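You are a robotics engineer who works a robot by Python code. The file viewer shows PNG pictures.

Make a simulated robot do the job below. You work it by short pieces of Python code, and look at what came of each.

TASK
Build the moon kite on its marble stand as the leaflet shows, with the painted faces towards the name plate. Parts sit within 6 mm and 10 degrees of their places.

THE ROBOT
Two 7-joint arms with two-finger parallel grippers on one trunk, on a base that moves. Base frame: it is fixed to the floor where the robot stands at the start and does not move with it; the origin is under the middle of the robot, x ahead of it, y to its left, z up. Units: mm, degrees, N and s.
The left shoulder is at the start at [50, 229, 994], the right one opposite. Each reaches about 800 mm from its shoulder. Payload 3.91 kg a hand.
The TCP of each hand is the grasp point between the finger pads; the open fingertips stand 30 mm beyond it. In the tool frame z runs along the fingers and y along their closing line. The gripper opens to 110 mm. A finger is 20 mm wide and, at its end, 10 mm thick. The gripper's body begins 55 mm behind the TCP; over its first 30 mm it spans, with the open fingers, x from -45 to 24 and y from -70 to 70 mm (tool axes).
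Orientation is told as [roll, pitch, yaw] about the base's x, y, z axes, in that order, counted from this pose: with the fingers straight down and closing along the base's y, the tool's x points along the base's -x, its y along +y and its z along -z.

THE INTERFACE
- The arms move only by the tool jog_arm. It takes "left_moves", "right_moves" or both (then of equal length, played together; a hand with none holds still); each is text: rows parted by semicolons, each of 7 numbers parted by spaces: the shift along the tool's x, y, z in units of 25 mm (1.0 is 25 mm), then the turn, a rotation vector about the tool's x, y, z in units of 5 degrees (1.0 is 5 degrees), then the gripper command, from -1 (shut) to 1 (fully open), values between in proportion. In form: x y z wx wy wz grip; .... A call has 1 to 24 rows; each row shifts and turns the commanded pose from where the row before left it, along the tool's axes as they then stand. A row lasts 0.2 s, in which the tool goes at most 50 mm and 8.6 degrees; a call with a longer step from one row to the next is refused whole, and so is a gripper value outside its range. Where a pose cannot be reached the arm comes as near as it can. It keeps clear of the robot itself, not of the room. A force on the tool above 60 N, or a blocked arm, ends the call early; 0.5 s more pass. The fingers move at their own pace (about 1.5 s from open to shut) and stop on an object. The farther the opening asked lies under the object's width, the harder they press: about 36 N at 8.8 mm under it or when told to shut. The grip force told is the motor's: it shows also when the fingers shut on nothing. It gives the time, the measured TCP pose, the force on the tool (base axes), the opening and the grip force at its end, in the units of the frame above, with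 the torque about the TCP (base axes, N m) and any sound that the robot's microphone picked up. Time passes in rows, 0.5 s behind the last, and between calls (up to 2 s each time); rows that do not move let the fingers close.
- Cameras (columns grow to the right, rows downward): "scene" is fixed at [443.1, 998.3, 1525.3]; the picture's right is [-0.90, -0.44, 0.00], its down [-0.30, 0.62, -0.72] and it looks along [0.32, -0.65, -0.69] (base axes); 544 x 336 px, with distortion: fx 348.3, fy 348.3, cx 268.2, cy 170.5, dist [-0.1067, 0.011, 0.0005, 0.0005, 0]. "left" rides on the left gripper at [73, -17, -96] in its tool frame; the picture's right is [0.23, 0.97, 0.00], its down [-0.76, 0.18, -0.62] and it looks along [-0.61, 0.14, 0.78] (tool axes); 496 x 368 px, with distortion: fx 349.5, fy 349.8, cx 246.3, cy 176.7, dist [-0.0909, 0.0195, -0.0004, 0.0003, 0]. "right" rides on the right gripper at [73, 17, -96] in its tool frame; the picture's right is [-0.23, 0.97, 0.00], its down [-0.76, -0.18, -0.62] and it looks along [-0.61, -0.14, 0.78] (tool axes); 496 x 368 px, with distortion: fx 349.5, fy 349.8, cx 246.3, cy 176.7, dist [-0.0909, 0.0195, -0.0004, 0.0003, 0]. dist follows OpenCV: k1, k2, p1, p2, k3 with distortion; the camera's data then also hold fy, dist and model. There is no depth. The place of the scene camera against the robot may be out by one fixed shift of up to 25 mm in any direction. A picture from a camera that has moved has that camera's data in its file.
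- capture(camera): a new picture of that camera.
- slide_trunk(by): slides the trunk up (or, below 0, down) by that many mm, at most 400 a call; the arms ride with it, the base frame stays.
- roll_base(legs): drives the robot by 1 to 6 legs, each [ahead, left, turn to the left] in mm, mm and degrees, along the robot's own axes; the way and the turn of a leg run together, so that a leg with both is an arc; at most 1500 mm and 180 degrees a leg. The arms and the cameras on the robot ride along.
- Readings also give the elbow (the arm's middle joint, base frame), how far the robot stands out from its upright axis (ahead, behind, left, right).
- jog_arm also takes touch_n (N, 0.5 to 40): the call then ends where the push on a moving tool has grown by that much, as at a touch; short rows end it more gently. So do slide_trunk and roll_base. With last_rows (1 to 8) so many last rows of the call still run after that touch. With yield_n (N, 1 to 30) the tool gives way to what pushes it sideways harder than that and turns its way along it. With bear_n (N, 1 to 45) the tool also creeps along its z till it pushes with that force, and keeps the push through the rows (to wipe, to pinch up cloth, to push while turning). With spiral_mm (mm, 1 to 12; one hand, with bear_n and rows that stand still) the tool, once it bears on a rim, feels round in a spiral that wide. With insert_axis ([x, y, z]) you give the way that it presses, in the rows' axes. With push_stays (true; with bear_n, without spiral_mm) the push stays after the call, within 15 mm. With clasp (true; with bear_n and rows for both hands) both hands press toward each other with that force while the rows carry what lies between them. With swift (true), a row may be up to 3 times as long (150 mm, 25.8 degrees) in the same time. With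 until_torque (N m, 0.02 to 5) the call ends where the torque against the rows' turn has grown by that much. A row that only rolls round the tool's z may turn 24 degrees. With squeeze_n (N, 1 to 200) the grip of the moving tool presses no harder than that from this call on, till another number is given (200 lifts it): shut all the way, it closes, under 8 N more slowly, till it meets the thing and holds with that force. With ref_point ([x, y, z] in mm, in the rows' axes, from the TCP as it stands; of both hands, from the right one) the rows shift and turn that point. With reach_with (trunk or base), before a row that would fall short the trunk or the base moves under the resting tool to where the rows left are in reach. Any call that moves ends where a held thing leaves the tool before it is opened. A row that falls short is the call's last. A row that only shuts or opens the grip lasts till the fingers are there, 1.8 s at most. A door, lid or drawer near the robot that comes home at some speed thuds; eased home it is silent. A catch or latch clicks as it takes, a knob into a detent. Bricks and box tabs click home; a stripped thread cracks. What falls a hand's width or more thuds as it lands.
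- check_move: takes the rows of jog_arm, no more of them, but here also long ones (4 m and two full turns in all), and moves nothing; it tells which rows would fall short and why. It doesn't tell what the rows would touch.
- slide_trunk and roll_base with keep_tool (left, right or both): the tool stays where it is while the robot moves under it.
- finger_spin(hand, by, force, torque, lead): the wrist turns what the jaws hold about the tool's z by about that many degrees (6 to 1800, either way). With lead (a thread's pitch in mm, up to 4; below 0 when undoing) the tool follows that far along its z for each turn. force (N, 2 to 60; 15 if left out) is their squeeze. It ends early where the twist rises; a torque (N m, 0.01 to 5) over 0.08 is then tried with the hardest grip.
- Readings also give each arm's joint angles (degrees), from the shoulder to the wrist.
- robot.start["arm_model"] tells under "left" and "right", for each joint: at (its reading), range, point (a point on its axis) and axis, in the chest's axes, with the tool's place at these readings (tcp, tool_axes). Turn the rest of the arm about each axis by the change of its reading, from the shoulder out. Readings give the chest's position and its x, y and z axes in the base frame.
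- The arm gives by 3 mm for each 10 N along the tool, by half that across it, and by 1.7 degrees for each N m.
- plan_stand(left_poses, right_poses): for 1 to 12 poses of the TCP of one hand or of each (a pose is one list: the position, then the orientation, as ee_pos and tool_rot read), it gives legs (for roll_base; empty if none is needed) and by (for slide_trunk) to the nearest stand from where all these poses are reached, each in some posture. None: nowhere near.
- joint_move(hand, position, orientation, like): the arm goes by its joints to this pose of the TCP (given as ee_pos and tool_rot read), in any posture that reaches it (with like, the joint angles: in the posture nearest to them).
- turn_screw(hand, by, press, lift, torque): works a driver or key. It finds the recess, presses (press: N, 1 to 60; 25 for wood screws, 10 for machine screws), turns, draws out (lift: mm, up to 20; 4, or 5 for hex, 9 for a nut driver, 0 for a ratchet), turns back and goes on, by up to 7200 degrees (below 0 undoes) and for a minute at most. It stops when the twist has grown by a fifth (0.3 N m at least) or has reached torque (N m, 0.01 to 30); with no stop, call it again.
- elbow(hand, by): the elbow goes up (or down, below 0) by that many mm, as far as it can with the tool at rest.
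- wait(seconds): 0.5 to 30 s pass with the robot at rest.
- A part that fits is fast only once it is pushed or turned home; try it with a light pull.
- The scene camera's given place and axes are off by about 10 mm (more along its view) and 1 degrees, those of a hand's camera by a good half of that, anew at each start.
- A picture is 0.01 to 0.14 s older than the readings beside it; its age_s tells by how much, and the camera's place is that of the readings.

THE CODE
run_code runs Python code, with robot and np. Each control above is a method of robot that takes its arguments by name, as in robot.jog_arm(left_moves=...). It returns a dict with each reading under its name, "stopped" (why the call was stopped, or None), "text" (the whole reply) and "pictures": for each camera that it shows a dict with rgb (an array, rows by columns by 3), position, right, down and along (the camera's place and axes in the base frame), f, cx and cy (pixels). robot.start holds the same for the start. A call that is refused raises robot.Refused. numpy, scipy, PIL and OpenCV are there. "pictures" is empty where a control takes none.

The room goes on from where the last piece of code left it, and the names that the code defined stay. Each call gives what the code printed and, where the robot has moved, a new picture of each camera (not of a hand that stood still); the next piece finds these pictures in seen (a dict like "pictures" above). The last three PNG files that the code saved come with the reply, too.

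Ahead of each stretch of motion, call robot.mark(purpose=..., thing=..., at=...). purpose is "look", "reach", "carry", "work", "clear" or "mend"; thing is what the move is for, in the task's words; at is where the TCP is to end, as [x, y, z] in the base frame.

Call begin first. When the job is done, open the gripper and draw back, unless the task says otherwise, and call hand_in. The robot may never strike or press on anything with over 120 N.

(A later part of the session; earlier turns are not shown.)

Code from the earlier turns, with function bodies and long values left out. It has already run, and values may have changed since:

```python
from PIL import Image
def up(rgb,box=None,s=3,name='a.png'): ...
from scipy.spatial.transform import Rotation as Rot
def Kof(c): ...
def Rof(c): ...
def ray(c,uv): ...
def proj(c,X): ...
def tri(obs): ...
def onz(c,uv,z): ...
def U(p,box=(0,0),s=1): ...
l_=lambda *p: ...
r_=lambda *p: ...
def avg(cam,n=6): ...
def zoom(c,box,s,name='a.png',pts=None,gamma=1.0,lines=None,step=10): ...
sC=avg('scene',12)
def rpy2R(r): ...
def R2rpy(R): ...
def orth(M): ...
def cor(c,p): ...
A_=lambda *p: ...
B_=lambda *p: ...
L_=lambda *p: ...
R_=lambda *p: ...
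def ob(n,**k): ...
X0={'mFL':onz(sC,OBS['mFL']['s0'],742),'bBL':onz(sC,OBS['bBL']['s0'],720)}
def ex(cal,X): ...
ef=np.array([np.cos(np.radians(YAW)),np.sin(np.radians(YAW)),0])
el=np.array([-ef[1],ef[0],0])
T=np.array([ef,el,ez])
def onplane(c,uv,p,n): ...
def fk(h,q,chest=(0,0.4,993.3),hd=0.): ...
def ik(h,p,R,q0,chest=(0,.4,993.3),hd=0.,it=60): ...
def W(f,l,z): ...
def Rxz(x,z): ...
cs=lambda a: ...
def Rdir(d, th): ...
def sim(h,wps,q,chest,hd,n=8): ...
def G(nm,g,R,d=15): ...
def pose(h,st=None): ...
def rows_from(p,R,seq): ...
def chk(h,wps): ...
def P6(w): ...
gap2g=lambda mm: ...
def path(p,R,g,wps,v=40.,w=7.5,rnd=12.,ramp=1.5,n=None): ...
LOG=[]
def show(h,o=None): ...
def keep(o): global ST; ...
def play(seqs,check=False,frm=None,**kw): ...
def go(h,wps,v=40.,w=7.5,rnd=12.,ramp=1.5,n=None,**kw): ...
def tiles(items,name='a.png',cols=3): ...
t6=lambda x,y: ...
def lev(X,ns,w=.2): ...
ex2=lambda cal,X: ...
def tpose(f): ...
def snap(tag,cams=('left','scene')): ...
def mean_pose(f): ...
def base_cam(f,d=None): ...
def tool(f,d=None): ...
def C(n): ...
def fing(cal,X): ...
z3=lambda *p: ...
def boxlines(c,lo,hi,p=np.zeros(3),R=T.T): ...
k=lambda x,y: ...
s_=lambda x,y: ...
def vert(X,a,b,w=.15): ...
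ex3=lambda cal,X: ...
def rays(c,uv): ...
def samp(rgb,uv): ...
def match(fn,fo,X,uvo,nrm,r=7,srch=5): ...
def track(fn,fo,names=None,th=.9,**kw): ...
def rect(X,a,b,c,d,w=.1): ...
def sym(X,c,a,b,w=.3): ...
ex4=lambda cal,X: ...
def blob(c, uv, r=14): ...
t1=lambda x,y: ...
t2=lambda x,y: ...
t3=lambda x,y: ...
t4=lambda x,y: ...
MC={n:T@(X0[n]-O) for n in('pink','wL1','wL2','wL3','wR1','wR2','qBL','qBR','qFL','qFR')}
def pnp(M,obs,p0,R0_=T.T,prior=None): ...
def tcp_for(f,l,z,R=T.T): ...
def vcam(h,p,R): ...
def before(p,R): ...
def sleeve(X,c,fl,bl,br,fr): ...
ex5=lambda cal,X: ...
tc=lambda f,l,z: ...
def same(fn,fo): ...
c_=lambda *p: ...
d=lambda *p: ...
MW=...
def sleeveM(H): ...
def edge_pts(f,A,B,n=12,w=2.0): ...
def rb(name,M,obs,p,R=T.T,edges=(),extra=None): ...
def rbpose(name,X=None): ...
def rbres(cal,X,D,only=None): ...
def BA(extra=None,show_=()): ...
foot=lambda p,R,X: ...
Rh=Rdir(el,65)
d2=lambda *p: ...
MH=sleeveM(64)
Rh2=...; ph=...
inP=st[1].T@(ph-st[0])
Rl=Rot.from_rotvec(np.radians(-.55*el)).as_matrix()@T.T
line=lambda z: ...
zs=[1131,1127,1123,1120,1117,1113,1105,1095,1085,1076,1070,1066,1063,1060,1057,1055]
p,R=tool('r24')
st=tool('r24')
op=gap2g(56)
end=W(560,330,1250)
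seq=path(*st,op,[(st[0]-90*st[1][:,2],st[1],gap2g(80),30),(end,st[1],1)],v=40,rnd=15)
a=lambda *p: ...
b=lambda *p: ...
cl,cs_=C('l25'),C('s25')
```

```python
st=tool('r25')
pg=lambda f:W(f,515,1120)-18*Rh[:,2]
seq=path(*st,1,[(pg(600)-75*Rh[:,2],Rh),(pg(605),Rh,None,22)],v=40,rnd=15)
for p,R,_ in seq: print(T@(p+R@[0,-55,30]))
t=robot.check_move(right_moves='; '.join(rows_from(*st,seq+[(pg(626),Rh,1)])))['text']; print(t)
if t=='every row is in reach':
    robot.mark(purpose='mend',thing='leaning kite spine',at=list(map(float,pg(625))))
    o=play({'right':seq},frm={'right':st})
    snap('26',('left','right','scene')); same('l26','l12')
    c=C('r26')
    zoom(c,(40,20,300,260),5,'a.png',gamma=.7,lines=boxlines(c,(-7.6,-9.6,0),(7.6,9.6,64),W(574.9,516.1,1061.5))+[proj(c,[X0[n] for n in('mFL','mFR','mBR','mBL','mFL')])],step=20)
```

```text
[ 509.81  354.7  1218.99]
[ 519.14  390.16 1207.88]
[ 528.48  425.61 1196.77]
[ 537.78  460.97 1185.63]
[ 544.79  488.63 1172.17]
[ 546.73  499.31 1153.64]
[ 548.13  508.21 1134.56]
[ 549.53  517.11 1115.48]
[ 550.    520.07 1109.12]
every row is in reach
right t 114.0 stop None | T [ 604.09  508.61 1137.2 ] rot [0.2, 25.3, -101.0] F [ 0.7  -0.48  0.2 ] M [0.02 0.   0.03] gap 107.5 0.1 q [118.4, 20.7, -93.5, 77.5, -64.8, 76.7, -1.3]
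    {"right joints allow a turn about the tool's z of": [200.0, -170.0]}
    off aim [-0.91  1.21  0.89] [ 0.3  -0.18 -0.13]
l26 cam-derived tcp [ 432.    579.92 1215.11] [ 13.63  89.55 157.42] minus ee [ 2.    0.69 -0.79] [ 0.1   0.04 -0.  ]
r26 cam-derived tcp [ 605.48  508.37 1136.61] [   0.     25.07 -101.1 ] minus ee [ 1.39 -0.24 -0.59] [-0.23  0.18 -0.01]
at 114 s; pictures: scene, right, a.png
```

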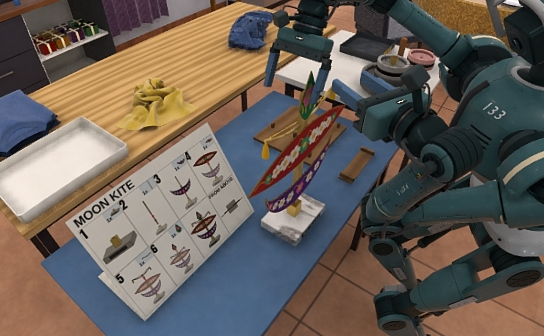

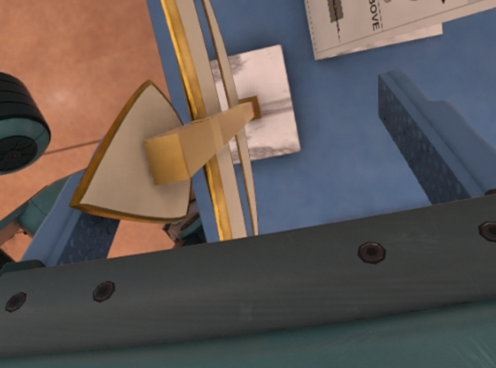

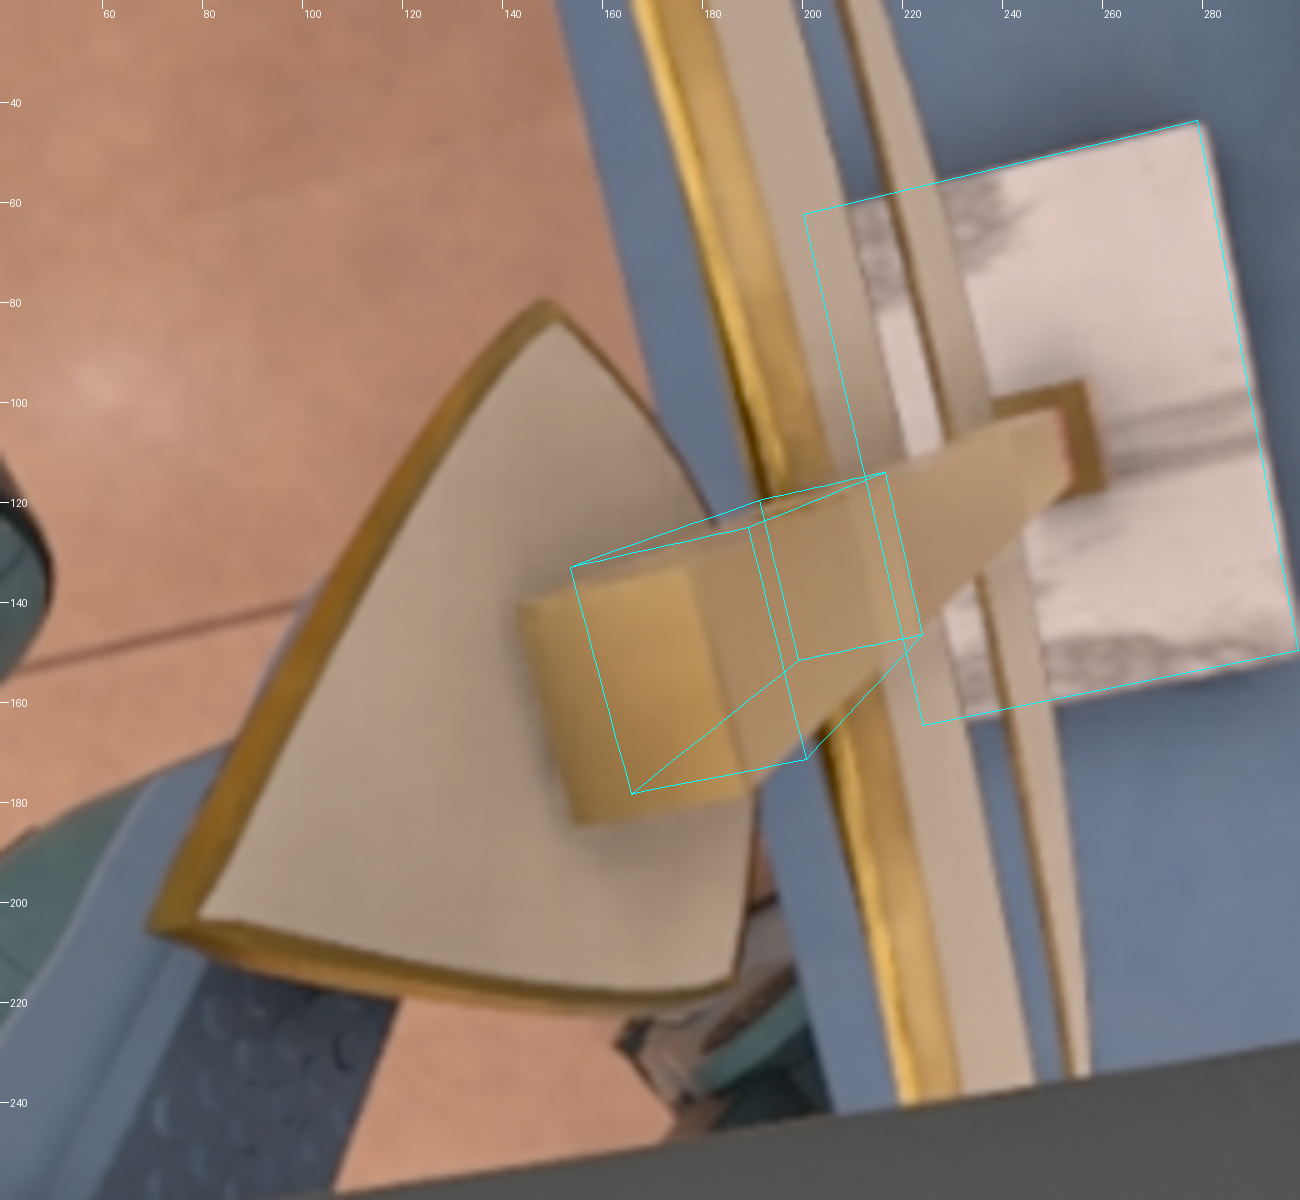

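```python
a=lambda *p:U(p,(40,20),5)
print('before',np.mean([T@onz(C('r26'),a(*p),1125.5) for p in[(517,606),(686,566),(748,792),(577,829)]],0)-[574.9,516.1,1125.5])
st=tool('r26'); f0=(T@st[0])[0]
seq=[(st[0]+(f-f0)*ef,st[1],1) for f in(607.5,610.5,613,615,617,619,621,622.5,623.8,623.8,623.8,622.5,621,619.5,618,616,613,610)]
robot.mark(purpose='work',thing='kite spine upright',at=list(map(float,pg(624))))
o=play({'right':seq},frm={'right':st},touch_n=5)
snap('27',('left','right','scene')); same('l27','l12')
c=C('r27')
zoom(c,(40,20,300,260),5,'a.png',gamma=.7,lines=boxlines(c,(-7.6,-9.6,0),(7.6,9.6,64),W(574.9,516.1,1061.5))+[proj(c,[X0[n] for n in('mFL','mFR','mBR','mBL','mFL')])],step=20)
for f in('l26','l27'): print(f,T@onz(C(f),blob(C(f),(222,156),16),1122.2))
```

```text
before [-5.48 -1.93  0.  ]
right t 117.9 stop None | T [ 609.87  508.2  1136.2 ] rot [0.2, 25.3, -101.0] F [ 0.26  0.76 -0.6 ] M [ 0.    0.   -0.03] gap 107.5 0.1 q [118.0, 20.9, -93.3, 76.9, -65.0, 77.0, -2.0]
    {"right joints allow a turn about the tool's z of": [200.0, -170.0]}
    off aim [-0.13 -0.29 -0.71] [ 0.12 -0.09  0.01]
l27 cam-derived tcp [ 432.01  579.82 1215.1 ] [ 13.31  89.55 157.1 ] minus ee [ 1.99  0.69 -0.8 ] [0.11 0.04 0.09]
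r27 cam-derived tcp [ 609.97  506.14 1136.07] [  -0.06   25.2  -101.03] minus ee [ 0.1  -2.06 -0.13] [-0.1   0.23  0.08]
l26 [ 555.35  514.03 1122.2 ]
l27 [ 556.03  514.28 1122.2 ]
at 118 s; pictures: scene, right, a.png
```

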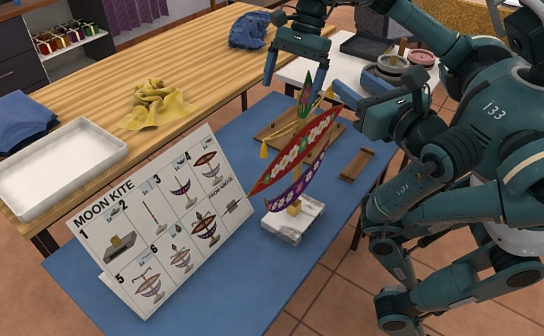

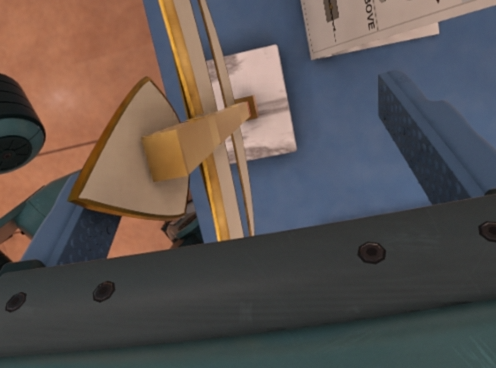

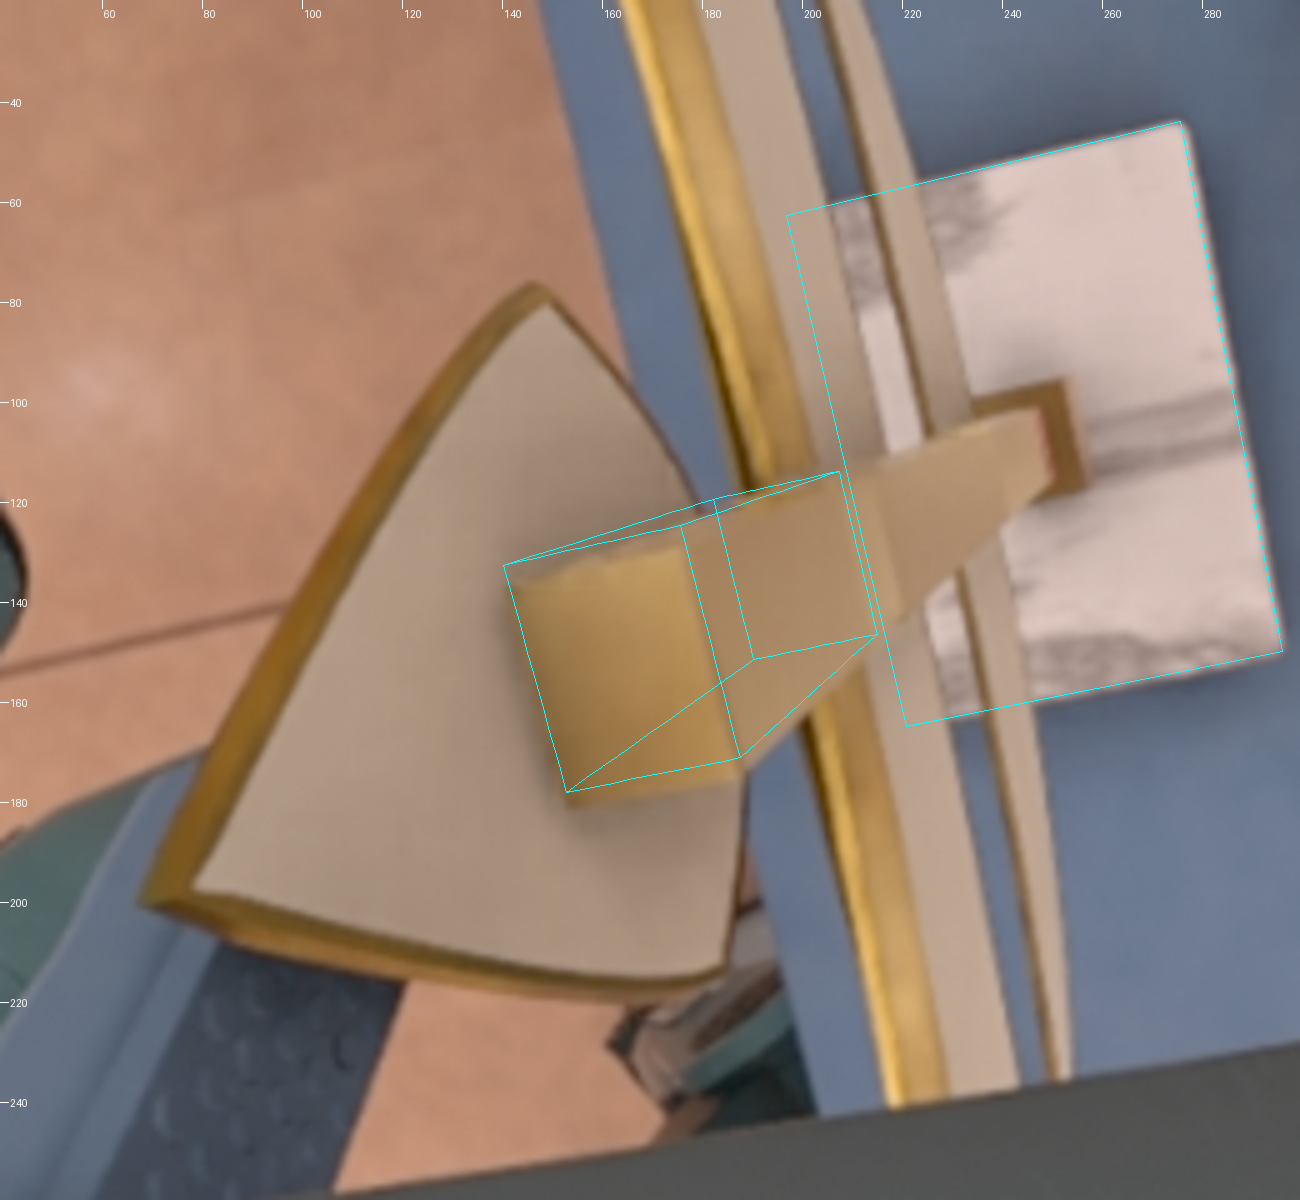

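```python
print('after',np.mean([T@onz(C('r27'),a(*p),1125.5) for p in[(508,588),(680,547),(742,773),(567,811)]],0)-[574.9,516.1,1125.5])
st=tool('r27'); end=W(565,330,1250)
robot.mark(purpose='clear',thing='moon kite',at=list(map(float,end)))
seq=path(*st,1,[(st[0]-90*st[1][:,2]-10*ef,st[1],1,30),(end,st[1],1)],v=40,rnd=15)
o=play({'right':seq},frm={'right':st})
snap('28',('left','right','scene')); same('l28','l12')
for f in('l25','l28'): print(f,T@onz(C(f),blob(C(f),(222,155),16),1122.2))
zoom(C('r28'),(200,0,330,150),7,'a.png',gamma=.7,lines=[proj(C('r28'),[W(574.8,l,1087) for l in(376,450)]),proj(C('r28'),[X0[n] for n in('mFL','mFR','mBR','mBL')])])
zoom(C('s28'),(225,55,385,255),6,'b.png',gamma=.8)
zoom(C('l28'),(130,70,330,280),4,'c.png',gamma=.8,step=20)
```

```text
after [-0.32 -1.56  0.  ]
right t 120.3 stop None | T [ 565.35  330.81 1253.9 ] rot [0.2, 25.3, -101.0] F [0.2  0.55 0.3 ] M [-0.02 -0.02 -0.02] gap 107.5 0.0 q [134.3, 43.8, -86.4, 93.4, -52.6, 94.5, 1.0]
    {"right joints allow a turn about the tool's z of": [190.0, -180.0]}
    off aim [0.35 0.81 3.9 ] [ 0.05 -0.12 -0.04]
l28 cam-derived tcp [ 432.03  579.71 1214.99] [ 13.4   89.55 157.19] minus ee [ 2.    0.59 -0.91] [0.11 0.04 0.09]
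r28 cam-derived tcp [ 565.75  330.17 1253.71] [   0.01   25.29 -100.97] minus ee [ 0.39 -0.65 -0.19] [-0.01  0.18  0.12]
l25 [ 556.67  516.41 1122.2 ]
l28 [ 562.22  516.51 1122.2 ]
at 120 s; pictures: scene, right, a.png, b.png, c.png
```

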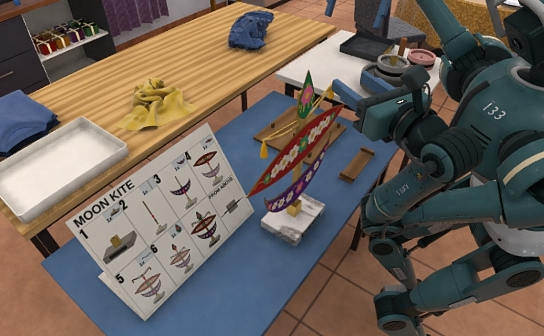

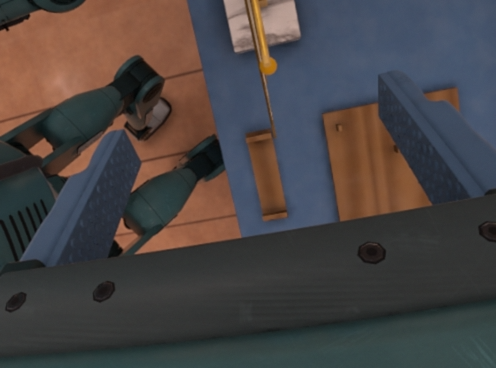

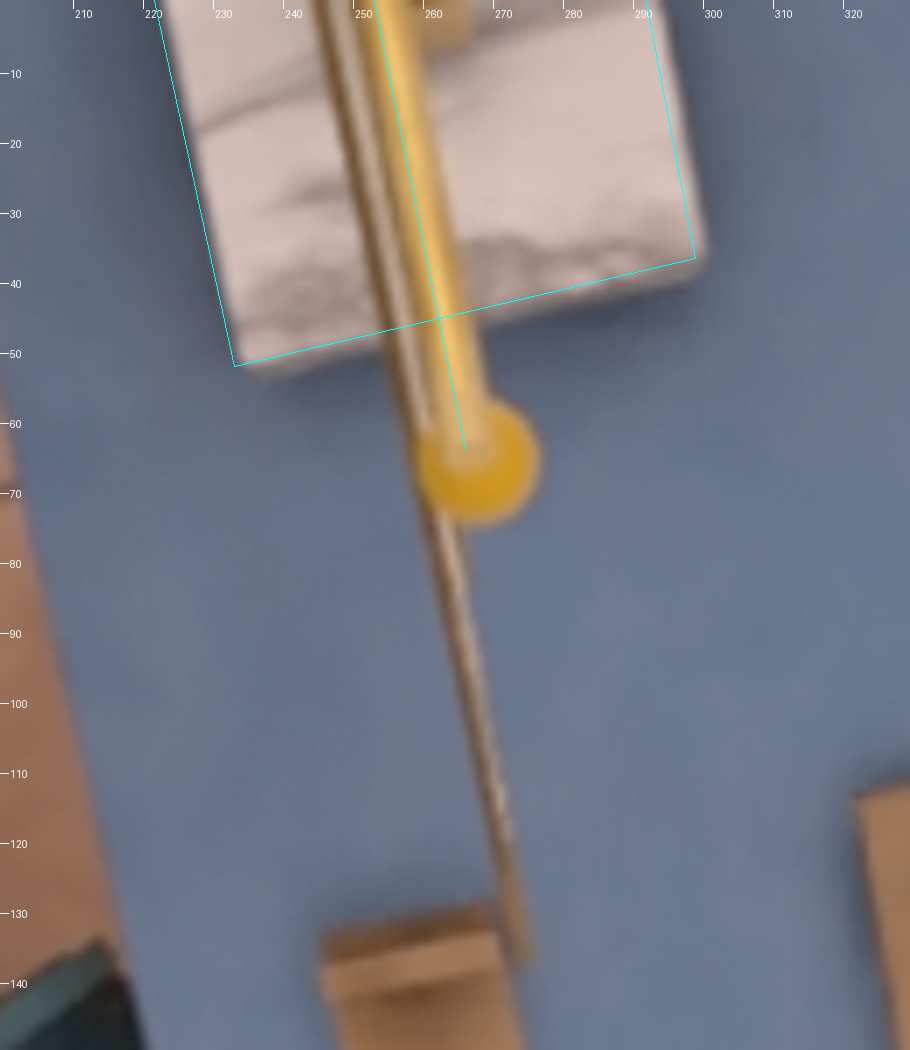

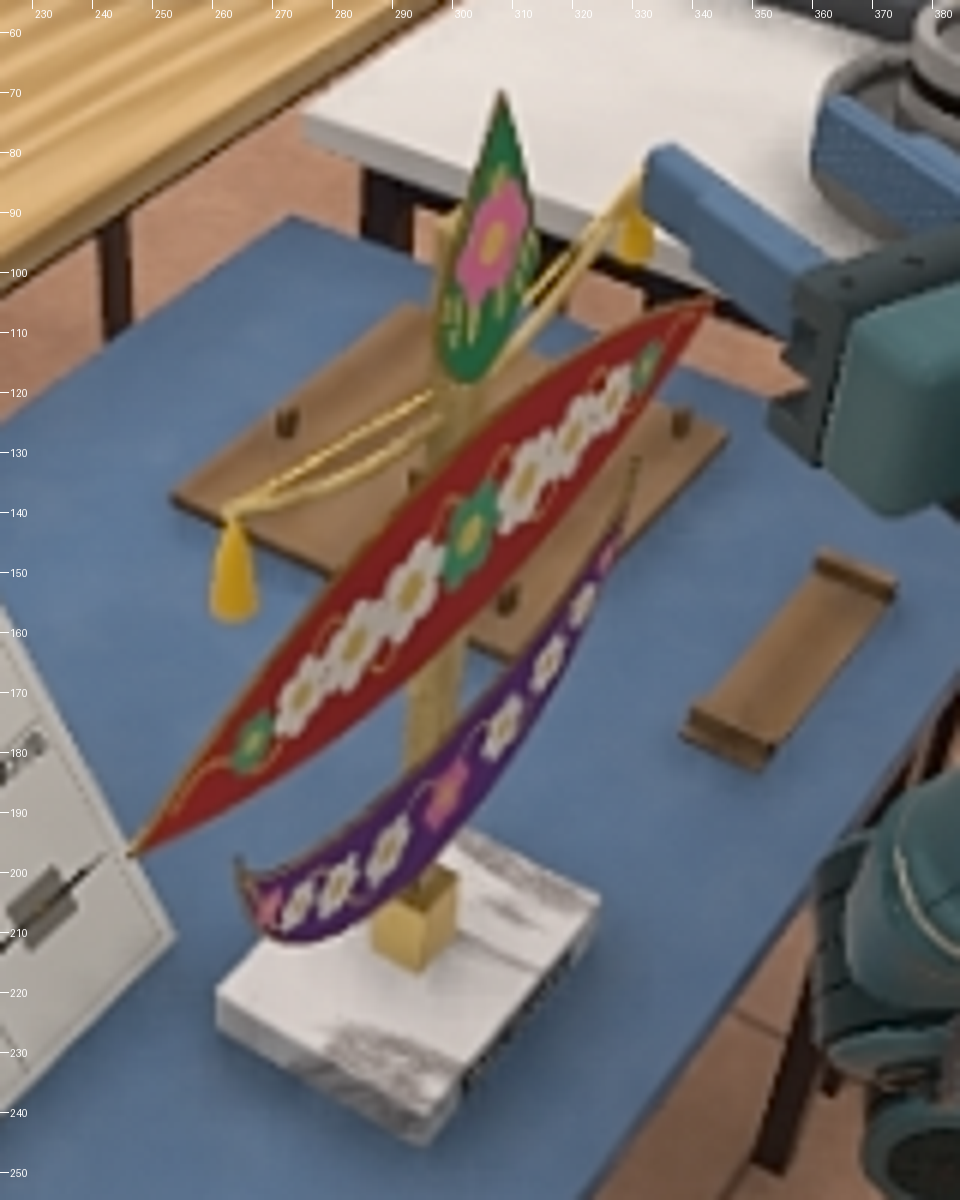

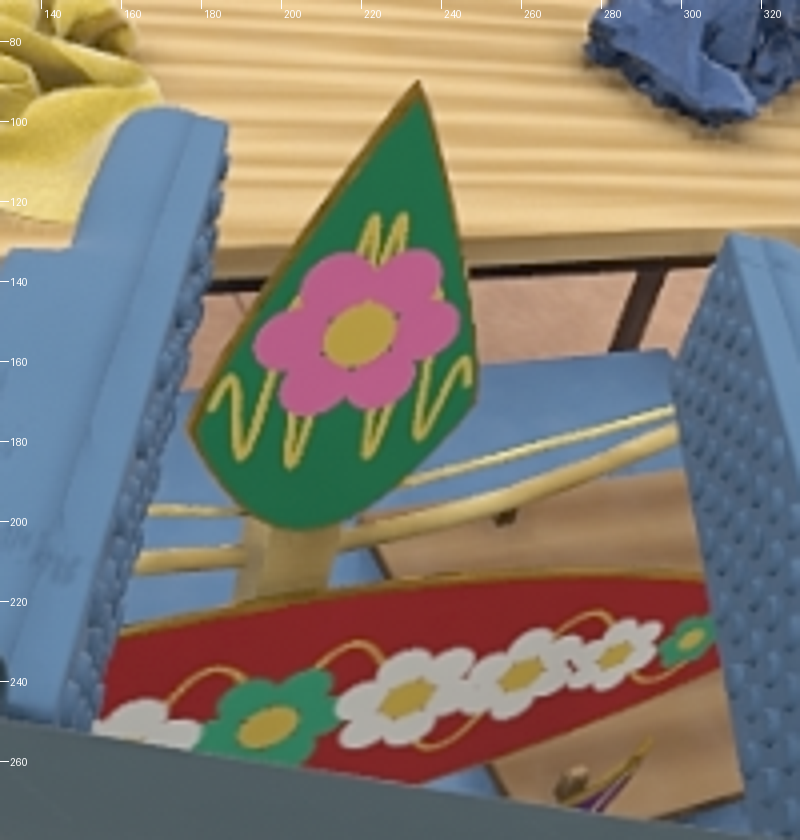

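Request:
hand_in()

```text
Handed in.
```

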